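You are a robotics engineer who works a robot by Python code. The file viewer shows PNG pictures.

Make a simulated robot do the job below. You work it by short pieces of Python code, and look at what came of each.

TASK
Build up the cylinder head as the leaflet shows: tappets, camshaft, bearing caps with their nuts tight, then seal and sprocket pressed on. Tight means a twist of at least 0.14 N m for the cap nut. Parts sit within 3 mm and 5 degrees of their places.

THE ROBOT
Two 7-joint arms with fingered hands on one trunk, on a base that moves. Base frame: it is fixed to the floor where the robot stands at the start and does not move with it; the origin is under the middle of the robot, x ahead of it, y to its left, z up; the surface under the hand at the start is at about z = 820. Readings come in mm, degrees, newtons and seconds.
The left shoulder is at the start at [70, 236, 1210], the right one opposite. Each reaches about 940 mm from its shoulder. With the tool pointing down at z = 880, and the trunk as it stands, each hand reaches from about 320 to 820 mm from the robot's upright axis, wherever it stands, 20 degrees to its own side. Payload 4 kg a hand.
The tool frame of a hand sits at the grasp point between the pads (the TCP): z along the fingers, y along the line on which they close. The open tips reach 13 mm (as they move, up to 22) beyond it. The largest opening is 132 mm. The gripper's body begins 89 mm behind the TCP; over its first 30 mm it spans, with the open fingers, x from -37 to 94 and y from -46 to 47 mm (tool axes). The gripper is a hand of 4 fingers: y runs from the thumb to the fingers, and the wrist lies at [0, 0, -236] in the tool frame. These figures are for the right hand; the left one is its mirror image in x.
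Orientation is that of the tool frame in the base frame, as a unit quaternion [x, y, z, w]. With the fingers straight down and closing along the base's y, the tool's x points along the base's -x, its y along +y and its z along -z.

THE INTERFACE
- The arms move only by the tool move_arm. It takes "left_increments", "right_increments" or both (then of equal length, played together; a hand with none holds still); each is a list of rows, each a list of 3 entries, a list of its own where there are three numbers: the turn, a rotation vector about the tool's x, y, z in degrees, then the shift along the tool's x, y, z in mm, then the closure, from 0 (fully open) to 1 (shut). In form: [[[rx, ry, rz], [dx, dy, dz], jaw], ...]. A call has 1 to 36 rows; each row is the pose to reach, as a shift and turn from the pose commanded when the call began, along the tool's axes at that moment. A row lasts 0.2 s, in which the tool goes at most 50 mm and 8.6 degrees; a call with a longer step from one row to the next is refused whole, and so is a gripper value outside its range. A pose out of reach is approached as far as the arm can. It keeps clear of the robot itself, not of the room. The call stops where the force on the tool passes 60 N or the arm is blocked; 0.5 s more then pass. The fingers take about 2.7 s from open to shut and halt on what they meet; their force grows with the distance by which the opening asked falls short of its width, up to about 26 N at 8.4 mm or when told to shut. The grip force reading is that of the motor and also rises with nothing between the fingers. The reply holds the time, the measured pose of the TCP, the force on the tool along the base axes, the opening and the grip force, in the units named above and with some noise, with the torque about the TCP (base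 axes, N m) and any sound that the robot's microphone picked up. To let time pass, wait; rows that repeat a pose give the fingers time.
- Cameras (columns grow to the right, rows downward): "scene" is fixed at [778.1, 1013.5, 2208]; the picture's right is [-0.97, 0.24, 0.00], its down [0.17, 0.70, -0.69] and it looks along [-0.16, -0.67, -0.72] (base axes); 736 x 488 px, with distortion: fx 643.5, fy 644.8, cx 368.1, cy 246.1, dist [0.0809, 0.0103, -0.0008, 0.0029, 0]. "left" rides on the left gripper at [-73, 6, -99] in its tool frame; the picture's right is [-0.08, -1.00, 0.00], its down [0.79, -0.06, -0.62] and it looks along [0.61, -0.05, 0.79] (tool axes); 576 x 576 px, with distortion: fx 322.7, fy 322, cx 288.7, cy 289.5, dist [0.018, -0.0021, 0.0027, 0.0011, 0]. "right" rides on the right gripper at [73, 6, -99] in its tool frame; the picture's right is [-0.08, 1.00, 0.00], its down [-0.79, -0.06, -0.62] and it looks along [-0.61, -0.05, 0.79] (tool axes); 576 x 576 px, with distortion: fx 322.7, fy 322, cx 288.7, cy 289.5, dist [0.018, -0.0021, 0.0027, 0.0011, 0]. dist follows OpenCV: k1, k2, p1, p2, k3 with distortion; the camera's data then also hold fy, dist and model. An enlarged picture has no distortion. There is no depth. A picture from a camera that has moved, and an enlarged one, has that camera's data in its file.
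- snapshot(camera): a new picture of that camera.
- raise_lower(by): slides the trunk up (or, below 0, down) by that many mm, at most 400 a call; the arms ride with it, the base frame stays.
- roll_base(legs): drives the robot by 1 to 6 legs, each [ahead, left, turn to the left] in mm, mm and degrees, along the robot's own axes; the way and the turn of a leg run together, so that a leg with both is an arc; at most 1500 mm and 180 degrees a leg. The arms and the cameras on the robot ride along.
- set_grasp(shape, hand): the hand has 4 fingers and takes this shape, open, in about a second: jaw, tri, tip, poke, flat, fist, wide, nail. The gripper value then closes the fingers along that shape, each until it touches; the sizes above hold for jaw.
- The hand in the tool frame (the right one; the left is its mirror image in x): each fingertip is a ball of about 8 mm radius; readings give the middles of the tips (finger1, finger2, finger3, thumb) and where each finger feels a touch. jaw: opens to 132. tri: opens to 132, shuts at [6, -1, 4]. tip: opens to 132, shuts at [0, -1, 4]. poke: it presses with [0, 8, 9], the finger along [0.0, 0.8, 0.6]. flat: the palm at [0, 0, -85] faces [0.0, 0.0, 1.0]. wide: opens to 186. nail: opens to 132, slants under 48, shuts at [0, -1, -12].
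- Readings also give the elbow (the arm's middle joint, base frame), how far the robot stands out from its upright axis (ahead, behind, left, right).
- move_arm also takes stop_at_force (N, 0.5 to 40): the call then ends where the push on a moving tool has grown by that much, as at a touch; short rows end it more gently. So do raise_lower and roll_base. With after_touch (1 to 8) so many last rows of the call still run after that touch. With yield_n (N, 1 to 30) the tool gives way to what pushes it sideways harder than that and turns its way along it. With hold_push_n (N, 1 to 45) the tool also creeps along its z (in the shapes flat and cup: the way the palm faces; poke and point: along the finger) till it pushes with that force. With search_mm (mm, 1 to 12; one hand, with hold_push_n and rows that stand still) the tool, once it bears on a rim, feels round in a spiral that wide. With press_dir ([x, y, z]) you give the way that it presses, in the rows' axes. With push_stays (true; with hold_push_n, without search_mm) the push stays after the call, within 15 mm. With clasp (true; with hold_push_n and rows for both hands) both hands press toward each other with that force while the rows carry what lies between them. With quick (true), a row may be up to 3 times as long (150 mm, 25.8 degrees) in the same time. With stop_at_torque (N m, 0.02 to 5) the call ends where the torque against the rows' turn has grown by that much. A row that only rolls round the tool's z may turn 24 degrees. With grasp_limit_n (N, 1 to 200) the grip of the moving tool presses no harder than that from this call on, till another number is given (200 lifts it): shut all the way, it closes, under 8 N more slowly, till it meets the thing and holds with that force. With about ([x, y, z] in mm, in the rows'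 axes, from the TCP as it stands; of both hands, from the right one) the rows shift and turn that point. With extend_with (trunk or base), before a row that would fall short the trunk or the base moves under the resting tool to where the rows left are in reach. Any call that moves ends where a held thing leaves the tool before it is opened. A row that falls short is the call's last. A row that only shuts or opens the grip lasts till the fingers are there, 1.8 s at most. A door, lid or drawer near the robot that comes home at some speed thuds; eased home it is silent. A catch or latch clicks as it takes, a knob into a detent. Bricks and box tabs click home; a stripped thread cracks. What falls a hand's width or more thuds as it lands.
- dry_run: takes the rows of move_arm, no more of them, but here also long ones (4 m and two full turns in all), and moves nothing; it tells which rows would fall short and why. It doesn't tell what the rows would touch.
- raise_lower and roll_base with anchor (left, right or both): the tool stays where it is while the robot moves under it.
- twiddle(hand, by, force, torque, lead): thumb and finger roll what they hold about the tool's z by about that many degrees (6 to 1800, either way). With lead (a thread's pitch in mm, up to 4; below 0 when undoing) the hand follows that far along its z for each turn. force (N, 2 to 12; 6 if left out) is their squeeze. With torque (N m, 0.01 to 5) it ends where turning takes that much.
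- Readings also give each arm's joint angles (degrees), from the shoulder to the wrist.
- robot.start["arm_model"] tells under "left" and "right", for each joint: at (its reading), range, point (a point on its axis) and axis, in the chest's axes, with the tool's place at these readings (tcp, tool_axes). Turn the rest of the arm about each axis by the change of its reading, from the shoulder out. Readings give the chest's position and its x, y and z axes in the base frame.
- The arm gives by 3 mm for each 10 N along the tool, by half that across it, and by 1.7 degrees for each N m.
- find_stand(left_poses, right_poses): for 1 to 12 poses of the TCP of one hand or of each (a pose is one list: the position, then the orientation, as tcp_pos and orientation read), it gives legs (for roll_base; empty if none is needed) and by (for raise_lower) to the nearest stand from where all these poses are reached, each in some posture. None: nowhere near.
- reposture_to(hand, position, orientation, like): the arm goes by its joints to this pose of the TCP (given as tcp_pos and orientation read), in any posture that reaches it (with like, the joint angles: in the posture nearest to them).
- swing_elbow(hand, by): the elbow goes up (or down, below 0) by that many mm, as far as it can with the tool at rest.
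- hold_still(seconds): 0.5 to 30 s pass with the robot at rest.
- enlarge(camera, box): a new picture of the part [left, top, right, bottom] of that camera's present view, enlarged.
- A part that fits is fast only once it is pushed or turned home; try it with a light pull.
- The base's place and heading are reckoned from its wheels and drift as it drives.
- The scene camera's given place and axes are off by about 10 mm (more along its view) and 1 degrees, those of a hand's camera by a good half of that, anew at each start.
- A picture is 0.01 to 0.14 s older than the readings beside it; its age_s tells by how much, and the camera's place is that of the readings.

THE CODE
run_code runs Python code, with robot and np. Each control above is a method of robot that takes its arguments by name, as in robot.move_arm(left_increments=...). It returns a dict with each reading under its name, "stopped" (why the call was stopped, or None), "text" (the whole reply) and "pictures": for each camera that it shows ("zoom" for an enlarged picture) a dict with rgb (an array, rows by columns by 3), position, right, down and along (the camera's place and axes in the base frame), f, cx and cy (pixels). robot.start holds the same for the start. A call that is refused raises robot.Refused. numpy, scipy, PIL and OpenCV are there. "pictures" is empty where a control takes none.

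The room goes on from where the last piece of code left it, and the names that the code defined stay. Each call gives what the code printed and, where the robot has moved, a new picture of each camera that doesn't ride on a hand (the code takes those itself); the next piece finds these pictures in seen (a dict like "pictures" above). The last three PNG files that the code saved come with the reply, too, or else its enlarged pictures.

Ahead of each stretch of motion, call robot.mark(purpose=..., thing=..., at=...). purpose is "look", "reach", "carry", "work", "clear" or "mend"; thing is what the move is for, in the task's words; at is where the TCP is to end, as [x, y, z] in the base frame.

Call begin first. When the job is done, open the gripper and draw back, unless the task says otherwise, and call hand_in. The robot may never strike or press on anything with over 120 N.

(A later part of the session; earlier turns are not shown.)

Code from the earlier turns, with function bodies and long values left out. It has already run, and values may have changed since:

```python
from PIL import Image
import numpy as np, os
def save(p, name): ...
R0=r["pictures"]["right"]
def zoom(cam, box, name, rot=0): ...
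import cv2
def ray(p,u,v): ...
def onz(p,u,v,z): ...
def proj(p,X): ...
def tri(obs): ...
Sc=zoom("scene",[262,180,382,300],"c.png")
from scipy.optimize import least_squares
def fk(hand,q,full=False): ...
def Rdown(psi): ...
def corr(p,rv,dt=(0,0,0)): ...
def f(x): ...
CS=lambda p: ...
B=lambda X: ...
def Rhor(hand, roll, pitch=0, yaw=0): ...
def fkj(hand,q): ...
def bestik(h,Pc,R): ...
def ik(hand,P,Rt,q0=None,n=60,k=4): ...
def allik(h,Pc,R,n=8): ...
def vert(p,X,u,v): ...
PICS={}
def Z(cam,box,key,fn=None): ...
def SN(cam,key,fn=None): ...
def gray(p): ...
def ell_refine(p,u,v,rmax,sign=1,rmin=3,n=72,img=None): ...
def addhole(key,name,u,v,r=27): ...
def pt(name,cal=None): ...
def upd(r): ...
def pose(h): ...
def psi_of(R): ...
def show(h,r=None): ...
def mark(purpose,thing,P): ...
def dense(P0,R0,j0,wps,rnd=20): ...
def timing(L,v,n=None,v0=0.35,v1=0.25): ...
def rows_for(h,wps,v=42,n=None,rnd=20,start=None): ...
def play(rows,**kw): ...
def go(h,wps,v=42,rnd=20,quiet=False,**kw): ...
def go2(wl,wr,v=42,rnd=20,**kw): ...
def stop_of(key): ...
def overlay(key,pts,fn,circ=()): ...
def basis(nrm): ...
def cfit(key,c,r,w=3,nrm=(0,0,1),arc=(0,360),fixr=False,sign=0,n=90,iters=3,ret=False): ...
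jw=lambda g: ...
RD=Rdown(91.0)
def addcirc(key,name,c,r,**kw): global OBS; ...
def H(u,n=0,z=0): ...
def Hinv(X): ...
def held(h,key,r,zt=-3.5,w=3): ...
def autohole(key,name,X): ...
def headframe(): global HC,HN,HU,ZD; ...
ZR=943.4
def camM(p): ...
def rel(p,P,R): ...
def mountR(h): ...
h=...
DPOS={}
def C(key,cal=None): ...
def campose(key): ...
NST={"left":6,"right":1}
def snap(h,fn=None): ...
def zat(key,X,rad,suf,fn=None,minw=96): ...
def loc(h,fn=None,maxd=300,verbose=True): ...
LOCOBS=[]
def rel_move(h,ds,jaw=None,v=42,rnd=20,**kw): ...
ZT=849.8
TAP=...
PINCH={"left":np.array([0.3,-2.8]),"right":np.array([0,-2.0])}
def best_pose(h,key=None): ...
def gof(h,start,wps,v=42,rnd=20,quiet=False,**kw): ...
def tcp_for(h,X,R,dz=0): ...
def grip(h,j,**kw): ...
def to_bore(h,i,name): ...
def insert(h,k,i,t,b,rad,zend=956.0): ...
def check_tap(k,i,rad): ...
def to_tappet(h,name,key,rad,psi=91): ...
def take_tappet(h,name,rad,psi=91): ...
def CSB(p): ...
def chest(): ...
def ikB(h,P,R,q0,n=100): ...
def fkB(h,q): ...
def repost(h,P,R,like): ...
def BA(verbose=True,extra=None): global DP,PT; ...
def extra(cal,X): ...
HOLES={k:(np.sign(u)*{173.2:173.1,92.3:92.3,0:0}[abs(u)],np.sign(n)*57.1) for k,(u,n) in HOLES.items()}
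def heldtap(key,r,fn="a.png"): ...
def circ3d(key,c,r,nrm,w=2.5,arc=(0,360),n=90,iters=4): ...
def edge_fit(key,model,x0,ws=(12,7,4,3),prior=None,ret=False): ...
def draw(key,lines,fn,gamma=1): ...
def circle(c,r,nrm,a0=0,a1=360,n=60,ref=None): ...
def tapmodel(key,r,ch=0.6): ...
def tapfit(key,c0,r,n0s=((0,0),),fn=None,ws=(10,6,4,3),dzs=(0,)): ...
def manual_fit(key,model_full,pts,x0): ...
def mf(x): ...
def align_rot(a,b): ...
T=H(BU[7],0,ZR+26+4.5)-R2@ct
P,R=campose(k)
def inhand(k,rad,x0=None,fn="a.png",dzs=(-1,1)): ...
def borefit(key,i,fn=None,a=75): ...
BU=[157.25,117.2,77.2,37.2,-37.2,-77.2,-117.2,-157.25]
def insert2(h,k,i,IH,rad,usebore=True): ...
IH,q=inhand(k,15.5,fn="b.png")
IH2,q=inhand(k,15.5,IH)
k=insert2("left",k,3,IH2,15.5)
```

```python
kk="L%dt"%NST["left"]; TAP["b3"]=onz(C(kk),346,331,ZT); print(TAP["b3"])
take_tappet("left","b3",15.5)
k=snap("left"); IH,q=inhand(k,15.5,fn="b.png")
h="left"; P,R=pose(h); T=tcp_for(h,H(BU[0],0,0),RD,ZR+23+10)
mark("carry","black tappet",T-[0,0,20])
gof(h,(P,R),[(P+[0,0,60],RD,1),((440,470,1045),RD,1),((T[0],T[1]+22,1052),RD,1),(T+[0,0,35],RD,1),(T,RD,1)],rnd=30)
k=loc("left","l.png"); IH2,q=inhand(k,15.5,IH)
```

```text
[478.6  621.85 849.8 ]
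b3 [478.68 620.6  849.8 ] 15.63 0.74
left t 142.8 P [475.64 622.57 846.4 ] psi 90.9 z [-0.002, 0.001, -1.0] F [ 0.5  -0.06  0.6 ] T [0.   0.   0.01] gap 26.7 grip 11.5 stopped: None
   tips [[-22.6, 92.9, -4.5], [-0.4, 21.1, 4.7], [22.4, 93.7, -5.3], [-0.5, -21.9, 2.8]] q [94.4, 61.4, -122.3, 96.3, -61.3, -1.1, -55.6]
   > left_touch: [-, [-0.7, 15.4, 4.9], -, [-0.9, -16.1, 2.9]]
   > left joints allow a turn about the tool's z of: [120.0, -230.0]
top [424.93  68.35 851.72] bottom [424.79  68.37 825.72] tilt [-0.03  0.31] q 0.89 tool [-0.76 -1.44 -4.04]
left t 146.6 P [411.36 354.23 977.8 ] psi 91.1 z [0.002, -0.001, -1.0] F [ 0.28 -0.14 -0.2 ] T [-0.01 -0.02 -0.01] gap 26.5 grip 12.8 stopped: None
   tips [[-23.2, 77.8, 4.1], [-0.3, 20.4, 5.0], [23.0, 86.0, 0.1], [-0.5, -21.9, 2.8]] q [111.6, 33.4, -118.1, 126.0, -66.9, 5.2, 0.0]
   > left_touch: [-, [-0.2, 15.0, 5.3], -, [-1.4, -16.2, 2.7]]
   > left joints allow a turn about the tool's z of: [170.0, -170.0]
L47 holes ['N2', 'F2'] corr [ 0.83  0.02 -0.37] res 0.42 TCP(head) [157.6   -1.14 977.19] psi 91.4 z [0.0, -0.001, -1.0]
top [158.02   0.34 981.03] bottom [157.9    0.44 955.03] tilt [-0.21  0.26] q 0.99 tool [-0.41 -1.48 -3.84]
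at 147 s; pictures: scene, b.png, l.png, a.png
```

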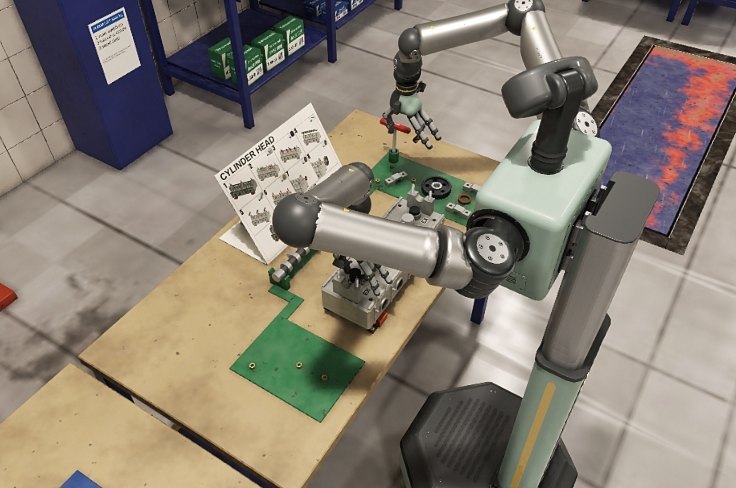

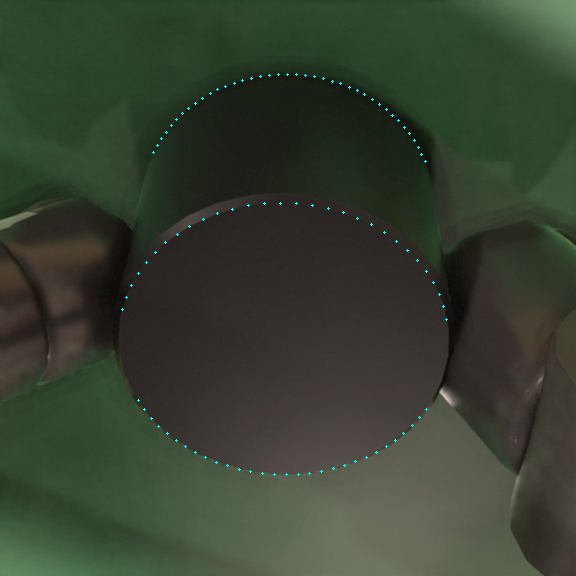

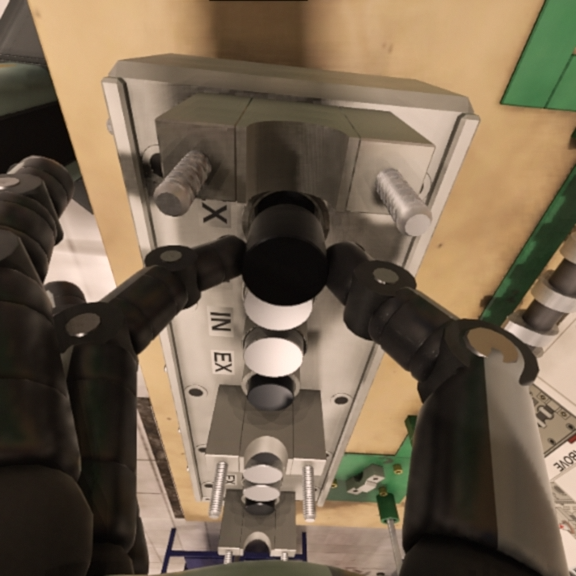

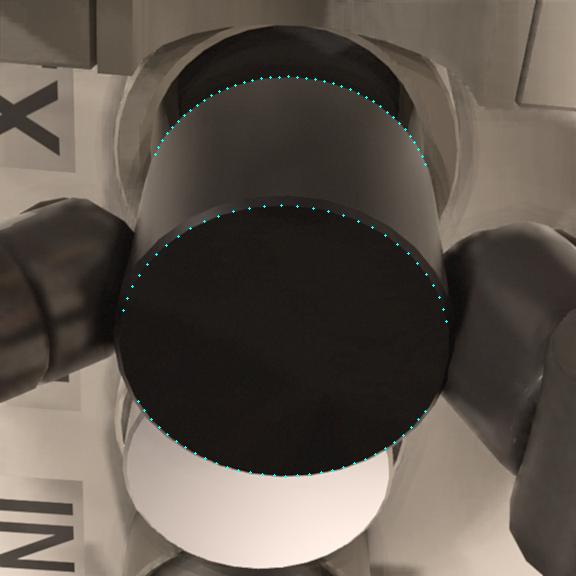

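```python
borefit(k+"u",0,"a.png")
for n in("SLf","SLn"):
    kk=zat(k,PT[n],9,"s"+n); print(n,cfit(kk,PT[n],2.9,w=1.2,fixr=False),PT[n]); 
save(PICS[kk],"b.png")
```

```text
bore offset [0.28 0.02] 0.6428571428571429
SLf (array([ 440.03,  389.87, 1006.31]), np.float64(2.766721978360317), np.float64(0.9777777777777777)) [ 439.89  389.2  1006.31]
SLn (array([ 383.8 ,  388.9 , 1006.34]), np.float64(2.7839623414135084), np.float64(0.8555555555555555)) [ 383.42  388.19 1006.34]
at 147 s; pictures: a.png, b.png
```

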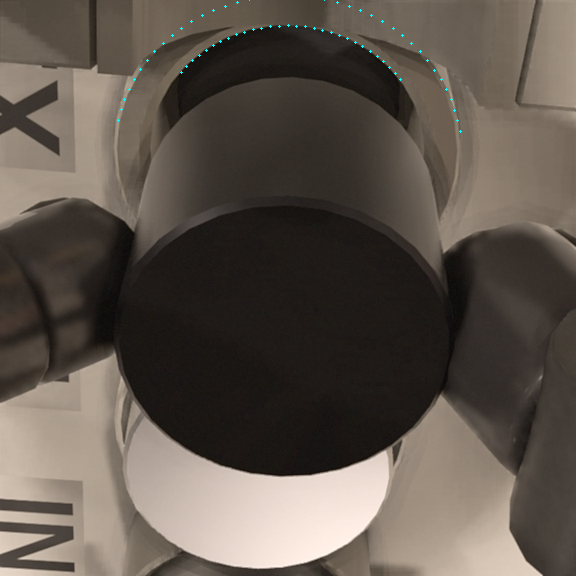

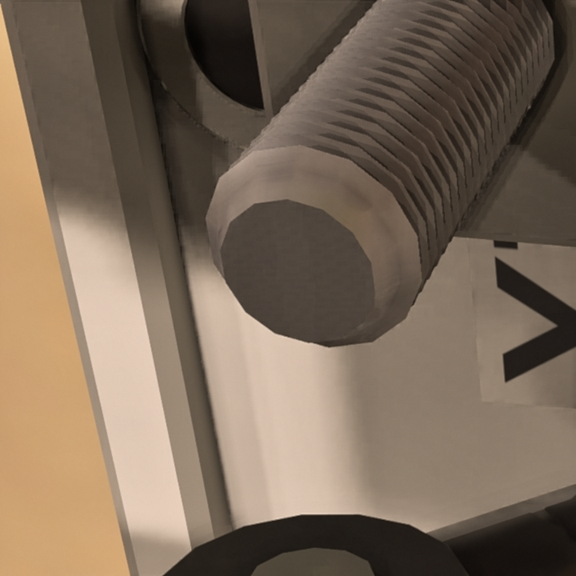

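```python
STUD={"SLf":(191.9,28.25),"SLn":(191.9,-28.25),"SMf":(0,28.25),"SMn":(0,-28.25),"SRf":(-191.9,28.25),"SRn":(-191.9,-28.25)}; ZS=1006.35
def loc(h,fn=None,maxd=300,verbose=True,skip=()):
    key=snap(h,fn); got=[]
    LM=[(n,H(u_,n_,ZD),5.5,3.2,1,maxd) for n,(u_,n_) in HOLES.items()]+[(n,H(u_,n_,ZS),2.78,1.0,0,230) for n,(u_,n_) in STUD.items()]
    def solve():
        def f(x):
            e=[x/0.8]
            for k,n,X,u,v in got:
                o,d=ray(C0[k],u,v); e.append(np.cross(X-o-x,d)/(0.08+0.0008*np.linalg.norm(X-o)))
            return np.concatenate(e)
        return least_squares(f,np.zeros(3),loss="soft_l1",f_scale=1.5)
    C0={}; DPOS[key]=np.zeros(3)
    for n,X,rad,w,sg,md in LM:
        if n in skip: continue
        if n=="SLf" and got: DPOS[key]=solve().x
        p=C(key); d=X-p["position"]
        if d@p["along"]<25 or np.linalg.norm(d)>md or (sg==0 and -d[2]/np.linalg.norm(d)<0.45): continue
        u,v=proj(p,X)[0]
        if not(14<u<562 and 14<v<562): continue
        k=zat(key,X,2.2*rad+(2 if sg==0 else 0),"h"+n,minw=96 if sg else 64)
        try: c,r,q=cfit(k,X,rad,w=w,sign=sg)
        except Exception: continue
        if q>0.8 and abs(r-rad)<0.08*rad and np.linalg.norm(c-X)<5:
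            got.append((k,n,X,*proj(C(k),c)[0])); C0[k]=dict(C(k)); C0[k]["position"]=C0[k]["position"]-DPOS[key]
    s=solve(); DPOS[key]=s.x
    LOCOBS.extend([(k,n,u,v) for k,n,X,u,v in got])
    P,R=campose(key)
    if verbose: print(key,"marks",[g[1] for g in got],"corr",s.x,"res %.2f"%np.abs(s.fun[3:]).max(initial=0),"TCP(head)",Hinv(P),"psi %.1f"%psi_of(R),"z",np.round(R[:,2],3).tolist())
    return key
k=loc("left"); IH2,q=inhand(k,15.5,IH2)
k=insert2("left",k,0,IH2,15.5,usebore=False)
```

```text
L48 marks ['N2', 'F2', 'SLf', 'SLn'] corr [ 0.57 -0.47 -0.3 ] res 1.49 TCP(head) [157.12  -1.4  977.26] psi 91.4 z [0.0, -0.001, -1.0]
top [157.54   0.08 981.1 ] bottom [157.42   0.17 955.1 ] tilt [-0.21  0.25] q 0.99 tool [-0.41 -1.48 -3.83]
err [-0.15 -0.2   0.  ] gap 11.7
L49 marks ['N2', 'F2', 'SLf', 'SLn'] corr [ 0.98 -0.61  0.78] res 0.79 TCP(head) [156.38  -2.09 956.86] psi 91.4 z [0.002, 0.002, -1.0]
top [159.11  -0.73 963.29] [-0.01 -0.    1.  ] 0.8
left t 148.5 P [409.6  353.85 956.4 ] psi 91.1 z [0.002, -0.001, -1.0] F [ 0.34  1.07 -0.2 ] T [ 0.01 -0.01 -0.03] gap 26.5 grip 12.2 stopped: None
   tips [[-23.2, 77.8, 4.1], [-0.3, 20.4, 5.0], [22.4, 87.2, 0.3], [-0.5, -21.9, 2.8]] q [108.9, 32.8, -119.1, 125.0, -65.8, 2.4, -0.5]
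NOT IN
at 148 s; pictures: scene, a.png
```

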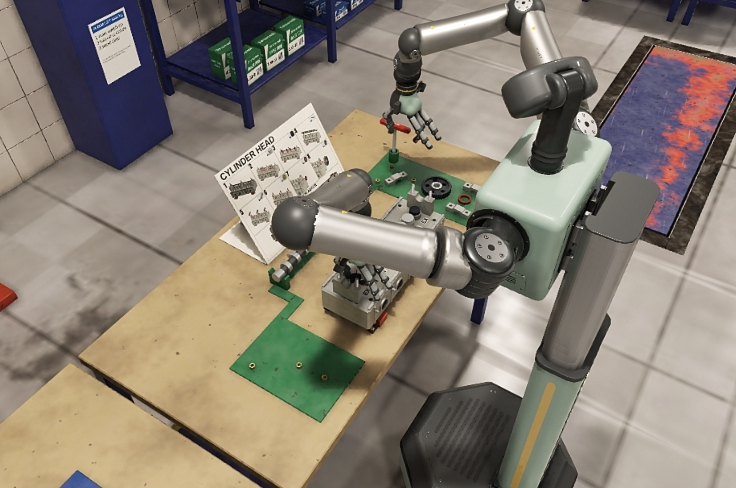

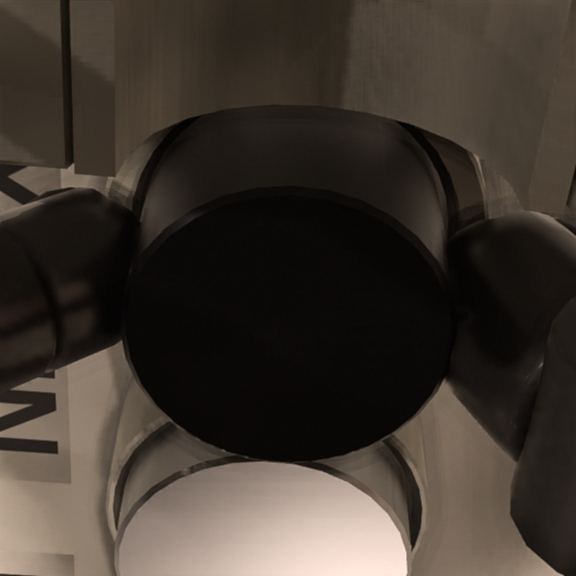

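```python
P,R=campose(k); mark("clear","black tappet",P+[0,0,85]); grip("left",jw(42))
k=loc("left","l.png"); kk=zat(k,H(BU[0],0,950),28,"u","a.png")
print(circ3d(kk,H(BU[0],0,951.5),15.5,(0,0,1),w=1,arc=(170,370))); print(H(BU[0],0,951.5))
kL=k
Sd=zoom("scene",[262,175,382,300],"b.png")
```

```text
L50 marks ['N1', 'N2', 'F2', 'SLf', 'SLn'] corr [ 0.   -0.38  0.38] res 2.26 TCP(head) [157.09  -2.27 955.72] psi 91.2 z [0.0, -0.001, -1.0]
(array([411.62, 355.12, 950.87]), array([-0.  ,  0.1 ,  0.99]), np.float64(0.9444444444444444))
[412.16 354.15 951.5 ]
at 150 s; pictures: scene, l.png, a.png, b.png
```

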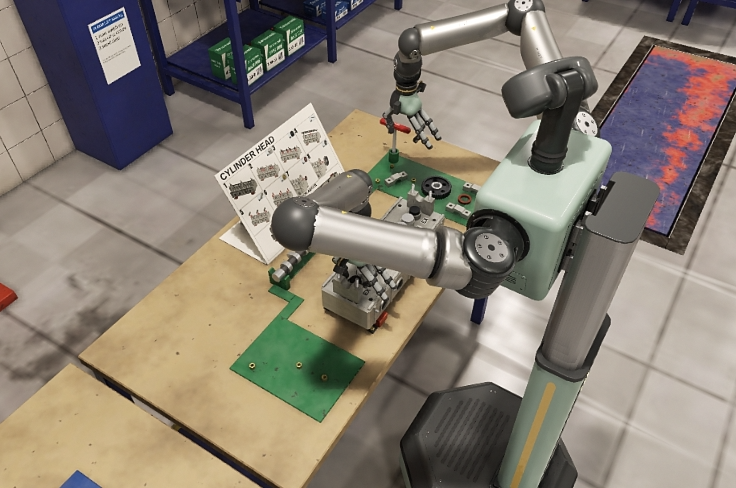

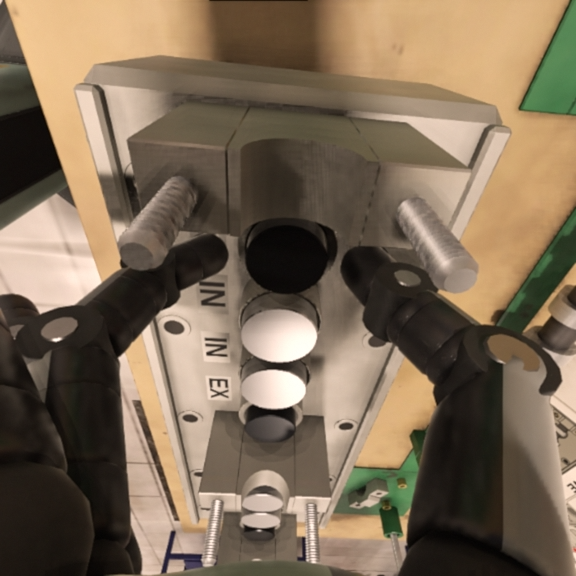

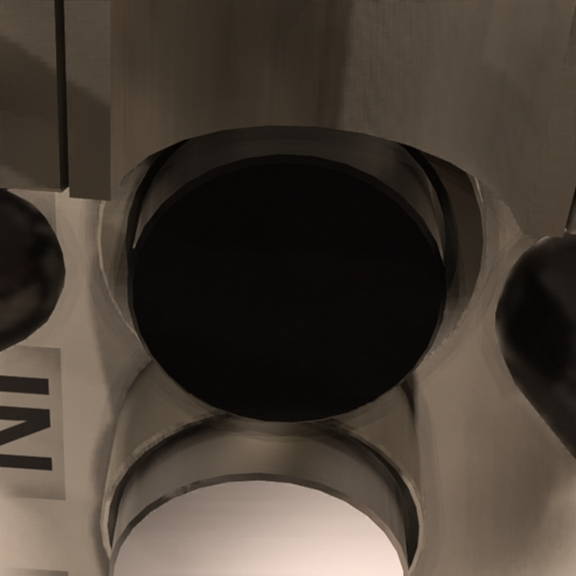

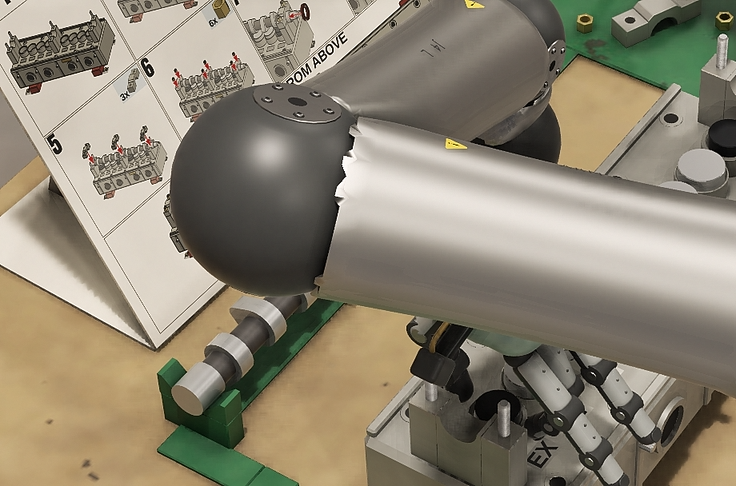

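```python
def ortho(p,z,xr,yr,s=2.0,fn=None):
    ys=np.arange(yr[1],yr[0],-1/s); xs=np.arange(xr[1],xr[0],-1/s)
    G=np.stack(list(np.meshgrid(xs,ys,indexing="ij"))+[np.full((len(xs),len(ys)),z)],-1)
    uv=proj(p,G.reshape(-1,3)).reshape(len(xs),len(ys),2).astype(np.float32)
    im=cv2.remap(np.asarray(p["rgb"]).astype(np.uint8),uv[...,0].copy(),uv[...,1].copy(),cv2.INTER_CUBIC)
    for y in range(int(np.ceil(yr[0]/20)*20),int(yr[1]),20):
        j=int((yr[1]-y)*s); cv2.line(im,(j,0),(j,6),(255,0,0),1)
        if y%40==0: cv2.putText(im,str(y),(j-10,16),0,.35,(255,0,0))
    for x in range(int(np.ceil(xr[0]/20)*20),int(xr[1]),20):
        i=int((xr[1]-x)*s); cv2.line(im,(0,i),(6,i),(255,0,0),1); cv2.putText(im,str(x),(8,i+4),0,.35,(255,0,0))
    if fn: Image.fromarray(im).save(fn)
    return im
PICS["R0"]=dict(R0,cam="right")
a=ortho(C("R0"),858,(600,690),(-70,440)); b=ortho(C("R1d"),858,(600,690),(-70,440)); c_=ortho(CSB(Sc),858,(600,690),(-70,440))
Image.fromarray(np.vstack([a,b,c_])).save("a.png"); save(PICS["R1d"],"b.png")
kR=snap("right","r.png")
```

```text
at 150 s; pictures: a.png, b.png, r.png
```

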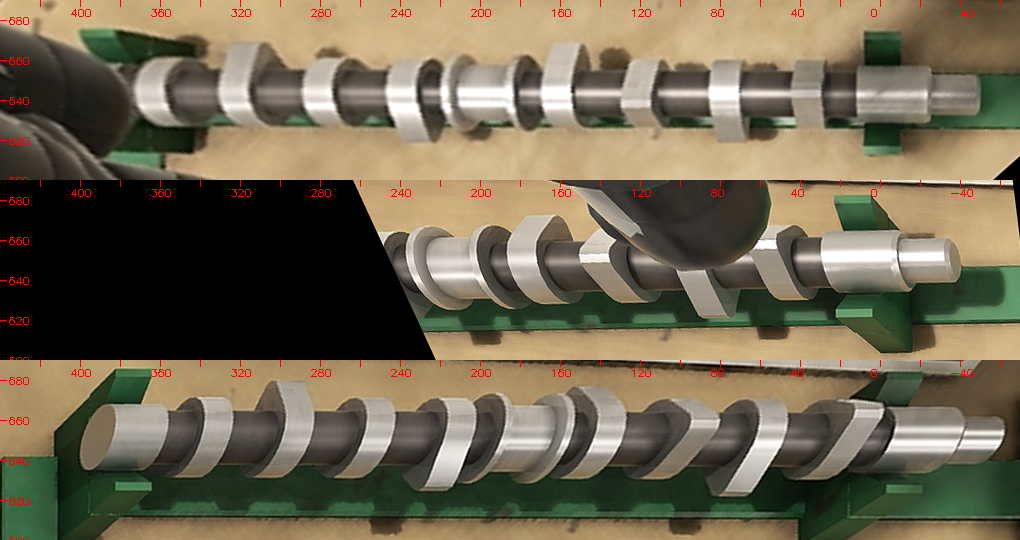

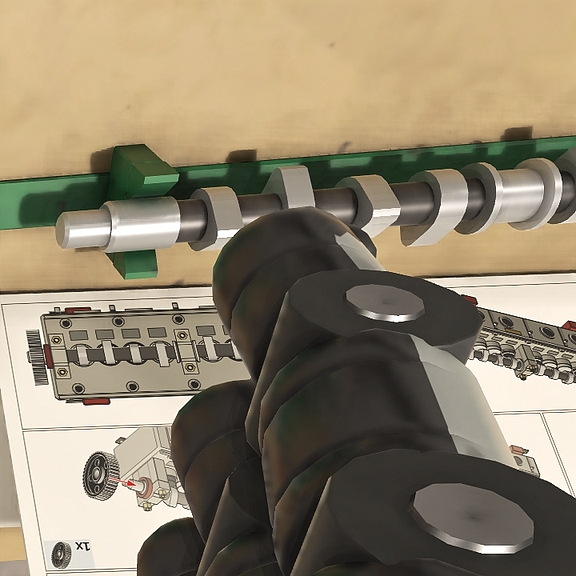

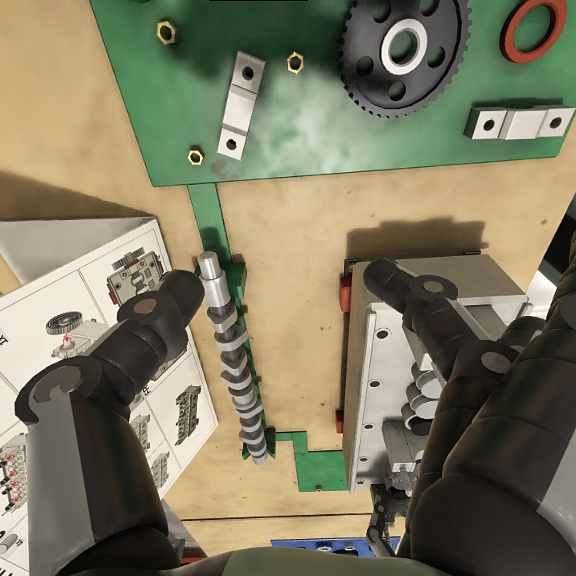

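```python
Z("right",[165,235,261,331],kR+"n","a.png"); Z("right",[205,385,301,481],kR+"m","b.png"); Z("left",[480,270,576,366],kL+"c","c.png"); print(kR,kL)
```

```text
R9 L50
at 150 s; pictures: a.png, b.png, c.png
```

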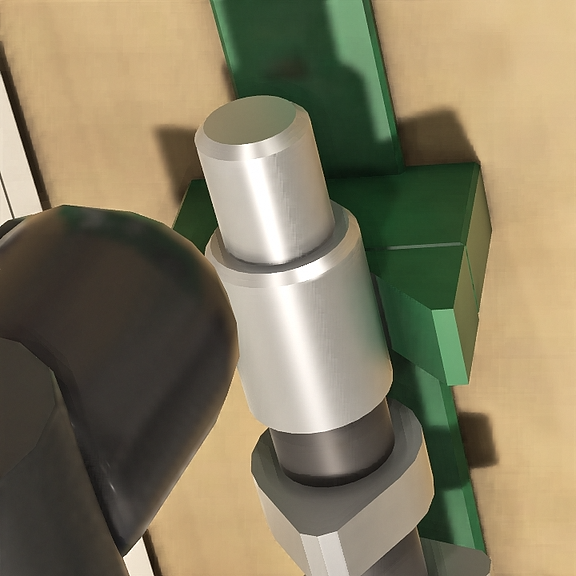

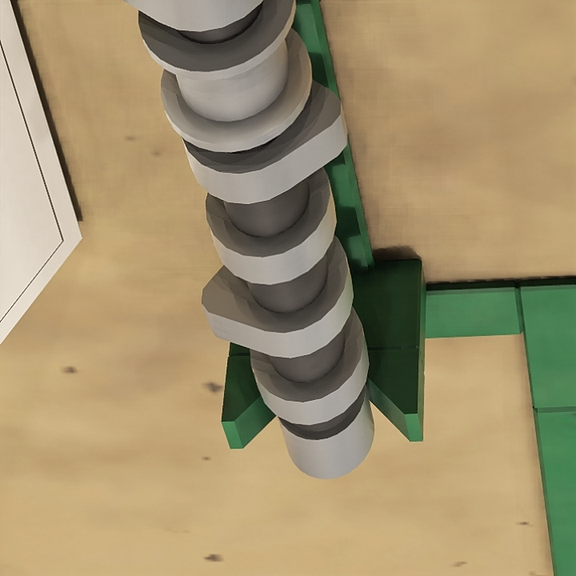

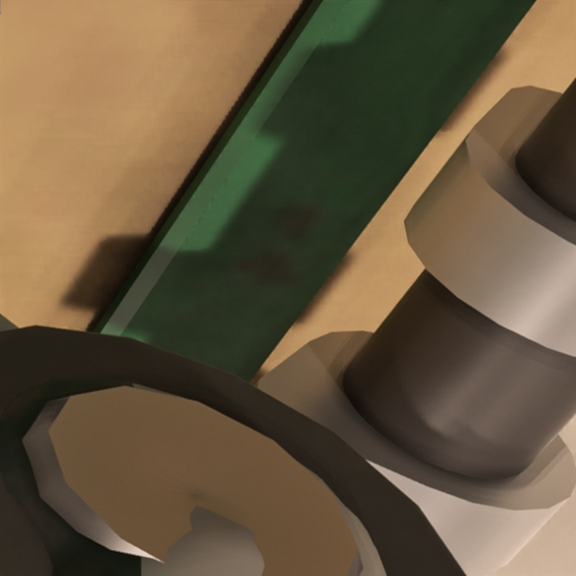

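```python
Xn,e=tri([(C("R9n"),249,121),(C("R1d"),60,231)]); print(Xn,e)
print(onz(C("R9m"),327,432,Xn[2]), onz(C("R9m"),328,478,Xn[2]+10))
print(cfit("R9n",Xn,8,w=2,nrm=(0,-1,0)))
a=ortho(C("R0"),Xn[2],(600,690),(-70,440)); b=ortho(C("R1d"),Xn[2],(600,690),(-70,440)); c_=ortho(C("R9"),Xn[2],(600,690),(-70,440))
Image.fromarray(np.vstack([a,b,c_])).save("a.png")
```

```text
[646.04 -40.81 868.22] [0.13 0.13]
[640.52 393.13 868.22] [640.45 401.16 878.22]
(array([646.16, -40.81, 867.81]), np.float64(7.788390327948894), np.float64(0.9333333333333333))
at 150 s; pictures: a.png
```

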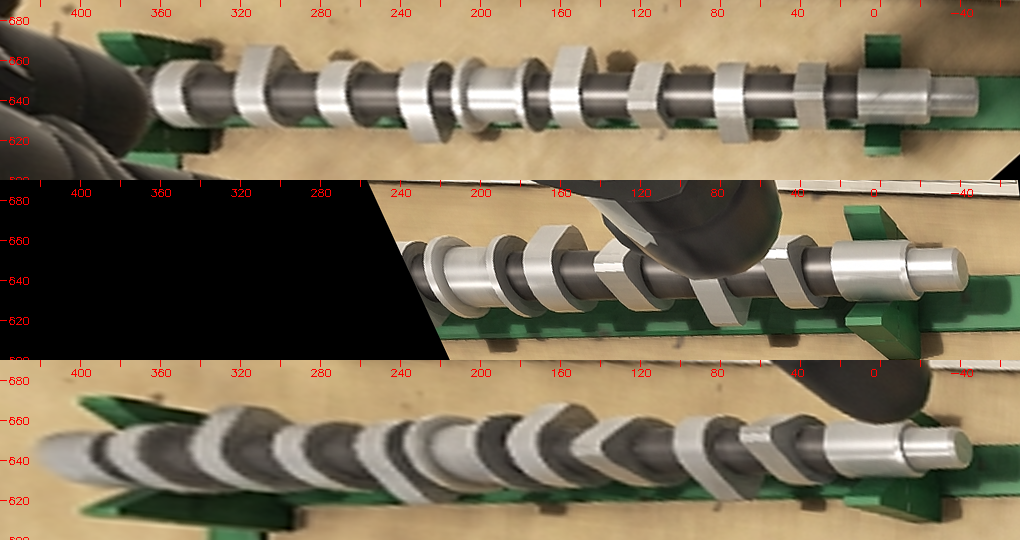

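```python
CC=np.array([643.1,196.4,868.0]); CU=np.array([-0.0128,1,0.]); CU/=np.linalg.norm(CU)
Rc=Rdown(90.8)
TL=tcp_for("left",CC+97.2*CU,Rc,42); TR=tcp_for("right",CC-97.2*CU,Rc,42)
mark("reach","camshaft",TL-[0,0,42])
PL,RL=best_pose("left",kL); PR,RR=best_pose("right",kR)
wl=[(PL+[0,0,55],Rc,None),(PL+[25,-12,82],Rc,jw(44)),((590,300,1010),Rc,jw(44)),(TL+[0,0,35],Rc,jw(44)),(TL,Rc,jw(44))]
wr=[((615,40,1010),Rc,jw(44)),(TR+[0,0,35],Rc,jw(44)),(TR,Rc,jw(44))]
n=len(rows_for("left",wl,start=(PL,RL),rnd=30))
rows={"left":rows_for("left",wl,n=n,start=(PL,RL),rnd=30),"right":rows_for("right",wr,n=n,start=(PR,RR),rnd=30)}
print(robot.dry_run(left_increments=rows["left"],right_increments=rows["right"])["text"])
r=play(rows); show("left"); show("right",r)
kL=snap("left","l.png"); kR=snap("right","r.png")
```

```text
every row is in reach
left fingertips at the last pose, as now bent (base frame): [[601.0, -166.0, 923.0], [636.0, -234.0, 906.0], [571.0, -201.0, 920.0], [679.0, -276.0, 907.0]]
right fingertips at the last pose, as now bent (base frame): [[431.0, -336.0, 923.0], [490.0, -362.0, 906.0], [466.0, -305.0, 920.0], [550.0, -422.0, 908.0]]
left t 153.1 P [639.75 294.18 911.5 ] psi 90.8 z [0.002, -0.001, -1.0] F [ 0.43 -0.28  0.1 ] T [-0.01  0.02  0.  ] gap 43.2 grip 0.0 stopped: None
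   tips [[-22.3, 102.4, -12.4], [-0.1, 30.0, 5.1], [23.2, 98.0, -7.5], [-0.8, -31.1, 4.0]] q [98.1, 5.0, -125.6, 61.2, -62.0, 23.0, -30.3]
right t 153.1 P [642.3   97.69 911.  ] psi 91.2 z [0.0, 0.0, -1.0] F [ 0.57 -0.13  0.3 ] T [ 0.01 -0.01  0.02] gap 44.7 grip 0.1 stopped: None
   tips [[23.2, 100.5, -10.6], [0.3, 29.7, 5.0], [-22.9, 99.3, -10.0], [0.4, -31.8, 3.2]] q [98.7, 8.7, -126.2, 63.9, -61.2, 22.2, -32.3]
   > left joints allow a turn about the tool's z of: [150.0, -220.0]
   > right joints allow a turn about the tool's z of: [220.0, -150.0]
at 153 s; pictures: scene, l.png, r.png
```

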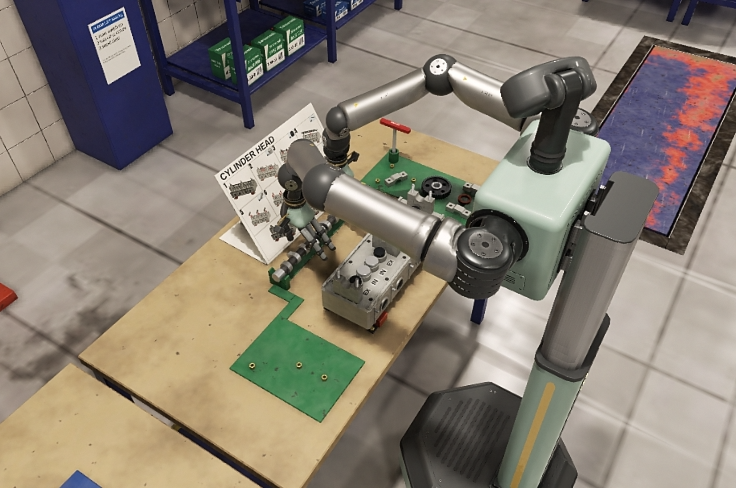

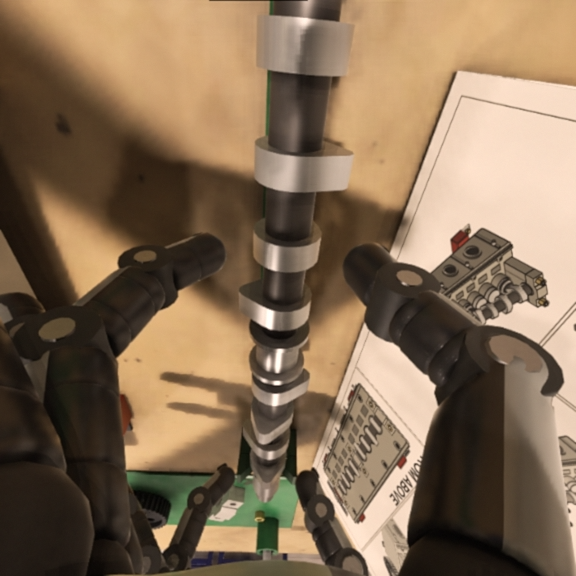

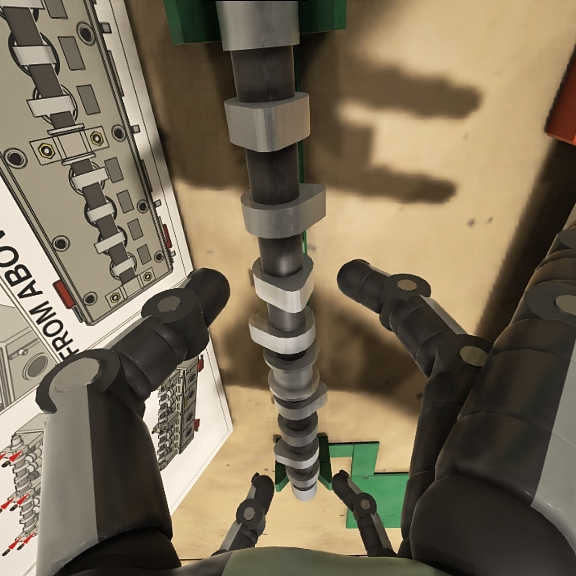

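```python
Z("left",[180,110,400,330],kL+"a"); Z("right",[175,140,395,360],kR+"a"); Z("right",[0,0,200,330],kR+"b","c.png")
def camlines(cc,cu,s,rb=16.5,hw=7,rs=11.5,idx=range(8)):
    L=[]; up=np.array([0,0,1.])
    for i in idx:
        for e in(-hw,hw): L.append(circle(cc+(BU[i]+e)*cu,rb,cu,-80,80,20,up))
    side=np.cross(cu,up)
    for sg in(-1,1): L.append(np.array([cc+t*cu+sg*rs*side for t in np.linspace(-180,180,120)]))
    return L
draw(kL+"a",camlines(CC,CU,1,idx=range(4)),"a.png"); draw(kR+"a",camlines(CC,CU,-1,idx=range(4,8)),"b.png")
```

```text
at 153 s; pictures: c.png, a.png, b.png
```

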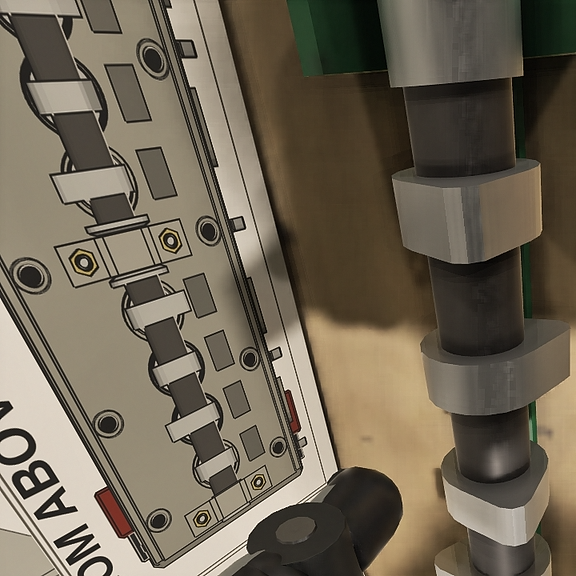

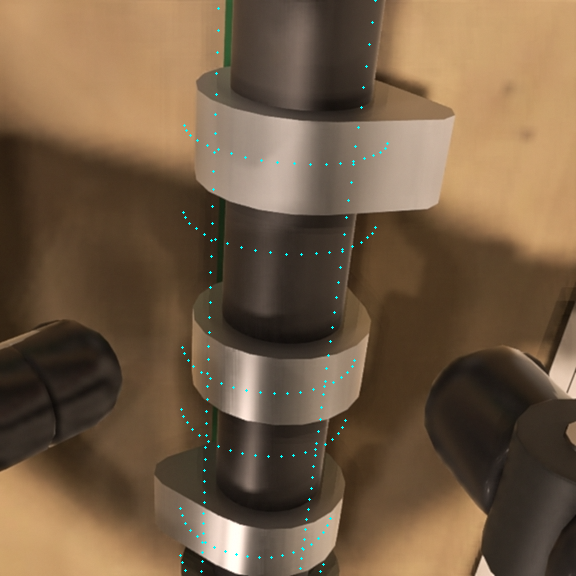

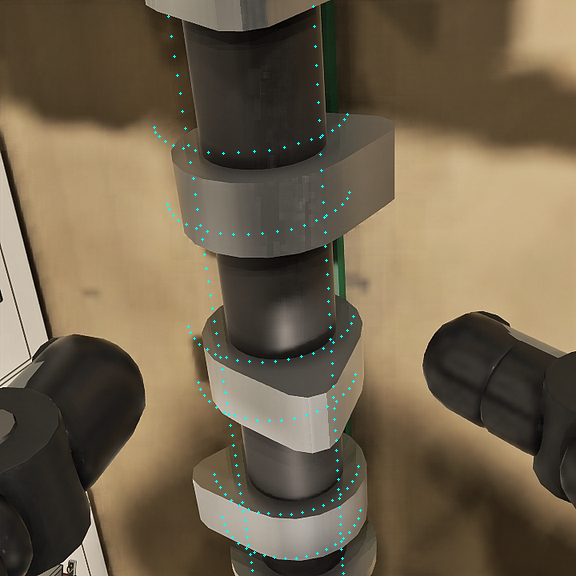

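```python
NOSE={0:180,1:90,2:180,3:-90,4:90,5:0,6:-90,7:0}  # angle from up, + toward +X
def arc_pts(c,r,cu,a0,a1,n=16):
    side=np.cross(cu,[0,0,1.]); side/=np.linalg.norm(side); up=np.cross(side,cu); t=np.radians(np.linspace(a0,a1,n))
    return c+r*(np.outer(np.cos(t),up)+np.outer(np.sin(t),side))
def sil(o,cc,cu,r,t0,t1,n=8):
    d=o-cc; d=d-(d@cu)*cu; D=np.linalg.norm(d); d/=D; s=np.cross(cu,d); a=r/D
    return [np.array([cc+t*cu+r*(a*d+sg*np.sqrt(1-a*a)*s) for t in np.linspace(t0,t1,n)]) for sg in(-1,1)]
def cammodel(key,lobes,gaps,dims=None):
    o=C(key)["position"]; s=1 if PICS[key]["cam"]=="left" else -1
    def m(x):
        cc=x[:3]; cu=np.array([x[3],1,x[4]]); cu/=np.linalg.norm(cu); rb,hw,rs=dims if dims is not None else x[5:8]; L=[]
        for i in lobes:
            a={180:(-65,65),90:(-70,0),-90:(0,70)}[NOSE[i]]
            for e in(-hw,hw): L.append(arc_pts(cc+(BU[i]+e)*cu,rb,cu,*a))
        for g in gaps: L+=sil(o,cc,cu,rs,g-s*6,g+s*1)
        return L
    return m
Z("left",[170,10,480,320],kL+"a"); Z("right",[130,40,450,360],kR+"a")
pr=lambda x:np.array([(x[3]+.0128)/.002,x[4]/.002,(x[2]-868)/1.0])
m=cammodel(kL+"a",[0,1,2,3],[137.2,97.2,57.2]); xL,q=edge_fit(kL+"a",m,[644.8,202.3,868,-.0128,0,16.2,7.5,11],ws=(8,5,3,3),prior=pr); print(xL,q); draw(kL+"a",m(xL),"a.png")
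m=cammodel(kR+"a",[4,6],[-137.2,-97.2,-57.2]); xR,q=edge_fit(kR+"a",m,[641,201,868,-.0128,0,16.2,7.5,11],ws=(8,5,3,3),prior=pr); print(xR,q); draw(kR+"a",m(xR),"b.png")
print(campose(kL)[0],campose(kR)[0])
```

```text
[645.56 201.56 865.04  -0.02  -0.01  16.59   7.09  11.63] 0.8522727272727273
[641.62 204.06 861.54  -0.01  -0.    16.9    7.05  11.51] 0.9464285714285714
[641.19 294.93 912.44] [641.35 100.42 909.13]
at 153 s; pictures: a.png, b.png
```

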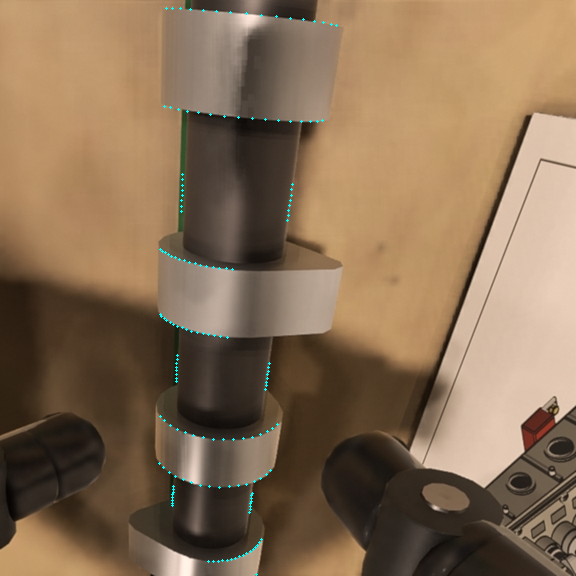

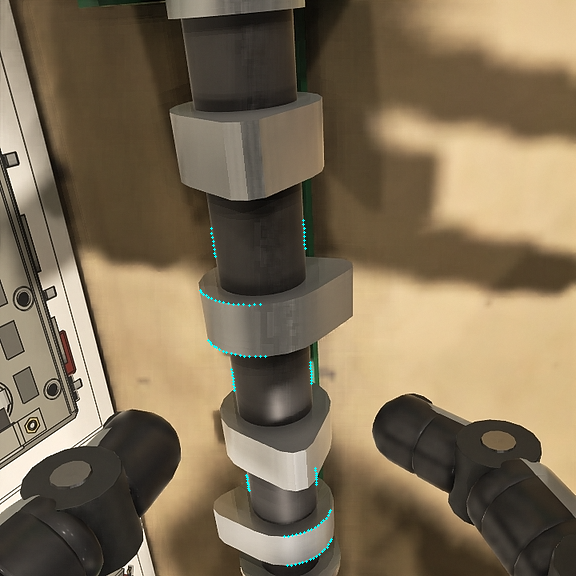

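```python
def cam_axis(x): 
    cu=np.array([x[3],1,x[4]]); return x[:3],cu/np.linalg.norm(cu)
PL,RL=campose(kL); PR,RR=campose(kR)
c,cu=cam_axis(xL); GL=c+97.2*cu; c,cu=cam_axis(xR); GR=c-97.2*cu; print(GL,GR)
TL=tcp_for("left",GL,Rc,0.3); TR=tcp_for("right",GR,Rc,0.3)
def two(PL,RL,wl,PR,RR,wr,v=42,rnd=20,quiet=False,**kw):
    n=max(len(rows_for("left",wl,v,rnd=rnd,start=(PL,RL))),len(rows_for("right",wr,v,rnd=rnd,start=(PR,RR))))
    r=play({"left":rows_for("left",wl,v,n,rnd,(PL,RL)),"right":rows_for("right",wr,v,n,rnd,(PR,RR))},**kw)
    if not quiet or r["stopped"]: show("left"); show("right",r)
    return r
two(PL,RL,[((TL[0],TL[1],PL[2]-15),Rc,jw(40)),(TL,Rc,jw(36))],PR,RR,[((TR[0],TR[1],PR[2]-15),Rc,jw(40)),(TR,Rc,jw(36))],v=20,rnd=8)
kL=snap("left","l.png"); kR=snap("right","r.png")
DIM=(16.7,7.05,11.55)
def camfit(k,x0,fn=None,ws=(10,6,4,3),lobes=None):
    h=PICS[k]["cam"]; Z(h,[130,0,470,340] if h=="left" else [100,20,460,380],k+"a")
    m=cammodel(k+"a",lobes or ([0,1,2,3] if h=="left" else [4,6]),[137.2,57.2] if h=="left" else [-137.2,-57.2],DIM)
    x,q=edge_fit(k+"a",m,x0[:5],ws=ws,prior=lambda x:np.array([(x[3]-x0[3])/.004,(x[4]-x0[4])/.004]))
    if fn: draw(k+"a",m(x),fn)
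    P,R=campose(k); c,cu=cam_axis(x); G=c+(97.2 if h=="left" else -97.2)*cu; print(h,x,"q %.2f"%q,"grasp pt in tool",R.T@(G-P)); return x
xL=camfit(kL,np.r_[xL[:3],-.015,0],"a.png"); xR=camfit(kR,np.r_[xR[:2],863.5,-.015,0],"b.png")
```

```text
[643.61 298.74 864.54] [642.98 106.87 861.54]
left t 155.0 P [641.12 297.45 863.6 ] psi 90.8 z [0.002, -0.001, -1.0] F [-0.5   0.49  0.3 ] T [-0.    0.04  0.03] gap 36.5 grip 0.0 stopped: None
   tips [[-22.9, 102.9, -10.8], [-0.2, 25.9, 4.5], [22.1, 100.3, -8.2], [-0.5, -26.8, 2.8]] q [92.7, 3.6, -127.4, 56.6, -58.8, 21.5, -31.6]
right t 155.0 P [644.3 106.2 864.5] psi 90.6 z [0.002, -0.001, -1.0] F [-0.35  0.07 -0.6 ] T [ 0.01 -0.04 -0.02] gap 35.1 grip 0.1 stopped: None
   tips [[23.1, 101.7, -12.0], [0.8, 26.2, 5.8], [-23.1, 103.2, -12.2], [-0.6, -28.3, 3.9]] q [93.3, 6.2, -127.4, 58.5, -58.5, 21.0, -32.6]
   > left joints allow a turn about the tool's z of: [150.0, -230.0]
   > right joints allow a turn about the tool's z of: [230.0, -150.0]
left [644.76 201.17 864.15  -0.01  -0.  ] q 0.59 grasp pt in tool [ 0.09 -1.63 -0.37]
right [640.85 203.89 862.39  -0.03   0.  ] q 0.54 grasp pt in tool [-0.18 -0.04  0.23]
at 155 s; pictures: scene, r.png, a.png, b.png
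```

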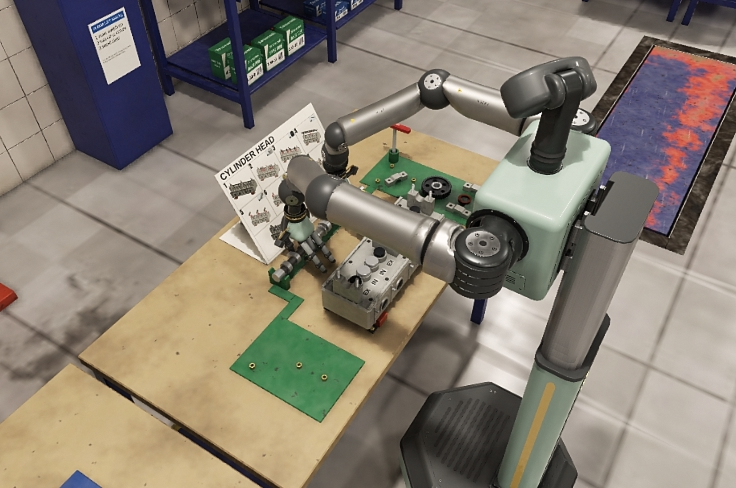

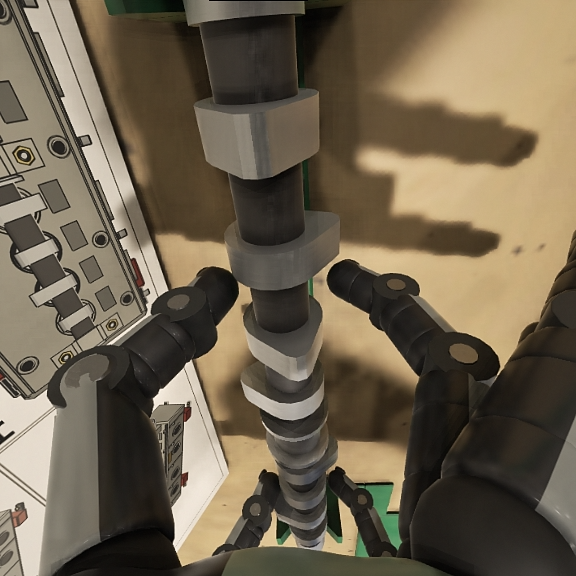

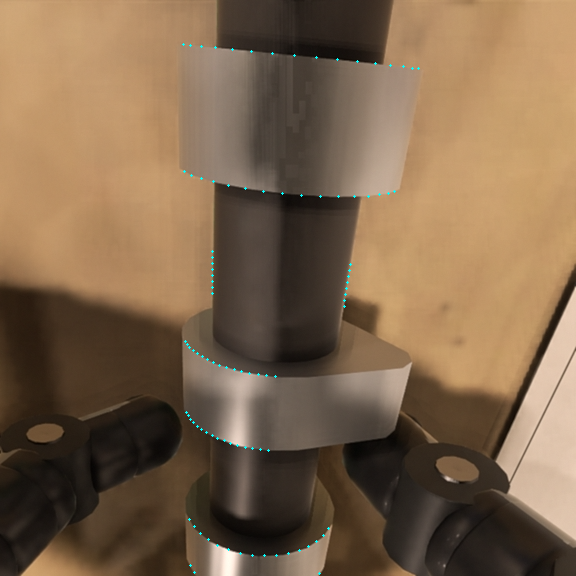

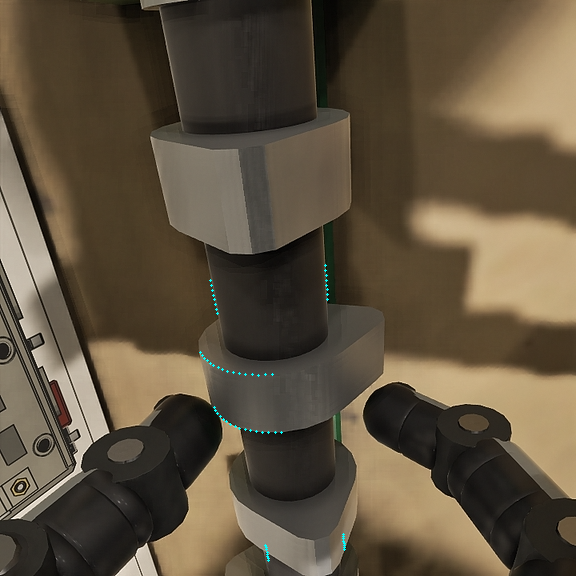

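```python
r=play({"left":[[[0,0,0],[0,0,0],1.0]],"right":[[[0,0,0],[0,0,0],1.0]]},grasp_limit_n=200); show("left"); show("right",r)
mark("carry","camshaft",H(97.2,0,976.5))
PL,RL=pose("left"); PR,RR=pose("right")
two(PL,RL,[(PL+[0,0,30],RL,1)],PR,RR,[(PR+[0,0,30],RR,1)],v=10)
kL=snap("left","l.png"); kR=snap("right","r.png")
xL=camfit(kL,xL+[0,0,28,0,0],"a.png",ws=(14,8,4,3)); xR=camfit(kR,np.r_[xR[:3]+[1,0,28],-.015,0],"b.png",ws=(14,8,4,3))
```

```text
left t 157.5 P [641.17 298.51 862.4 ] psi 90.8 z [-0.001, -0.002, -1.0] F [ 3.11 -0.1  -1.1 ] T [-0.01 -0.04 -0.03] gap 17.8 grip 26.1 stopped: None
   tips [[-22.1, 80.7, 2.0], [0.1, 13.8, 4.3], [23.2, 80.2, 2.8], [0.0, -17.4, 3.0]] q [92.8, 3.9, -127.2, 57.2, -58.8, 21.2, -31.4]
right t 157.5 P [643.59 106.47 862.2 ] psi 90.8 z [-0.002, 0.001, -1.0] F [-0.5   0.35 -0.6 ] T [-0.01 -0.01  0.04] gap 15.5 grip 25.9 stopped: None
   tips [[22.7, 78.7, 3.1], [0.5, 13.1, 5.1], [-23.1, 81.5, 2.9], [0.0, -18.3, 2.8]] q [93.3, 6.3, -127.3, 59.0, -58.5, 20.8, -32.5]
   > right_touch: [-, [0.3, 9.0, 3.1], -, [-0.2, -11.7, 0.8]]
   > left joints allow a turn about the tool's z of: [150.0, -230.0]
   > right joints allow a turn about the tool's z of: [230.0, -150.0]
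left t 159.7 P [640.7  296.88 893.1 ] psi 90.8 z [0.0, 0.0, -1.0] F [ 0.21  0.22 -8.9 ] T [ 0.01 -0.04 -0.01] gap 17.3 grip 26.1 stopped: None
   tips [[-23.4, 78.2, 4.2], [-0.3, 14.9, 3.9], [24.3, 79.9, 4.0], [0.0, -17.4, 3.0]] q [96.2, 5.3, -125.6, 60.5, -61.2, 21.6, -30.8]
right t 159.7 P [643.84 104.   893.9 ] psi 90.8 z [0.0, 0.0, -1.0] F [ -0.33  -1.63 -10.3 ] T [-0.03  0.06  0.03] gap 15.5 grip 25.7 stopped: None
   tips [[22.6, 78.0, 3.3], [0.5, 13.1, 5.1], [-23.1, 81.5, 2.9], [0.0, -18.3, 2.8]] q [96.8, 7.8, -125.8, 62.3, -60.9, 21.2, -32.0]
   > right_touch: [-, [-0.5, 9.1, 3.0], -, [0.4, -12.2, 1.1]]
   > left joints allow a turn about the tool's z of: [150.0, -220.0]
   > right joints allow a turn about the tool's z of: [220.0, -150.0]
left [643.17 201.32 888.93  -0.01   0.03] q 0.49 grasp pt in tool [-1.7  -0.89  2.18]
right [629.01 200.04 923.15  -0.11   0.22] q 0.30 grasp pt in tool [ 1.38  3.01 -8.75]
at 160 s; pictures: scene, r.png, a.png, b.png
```

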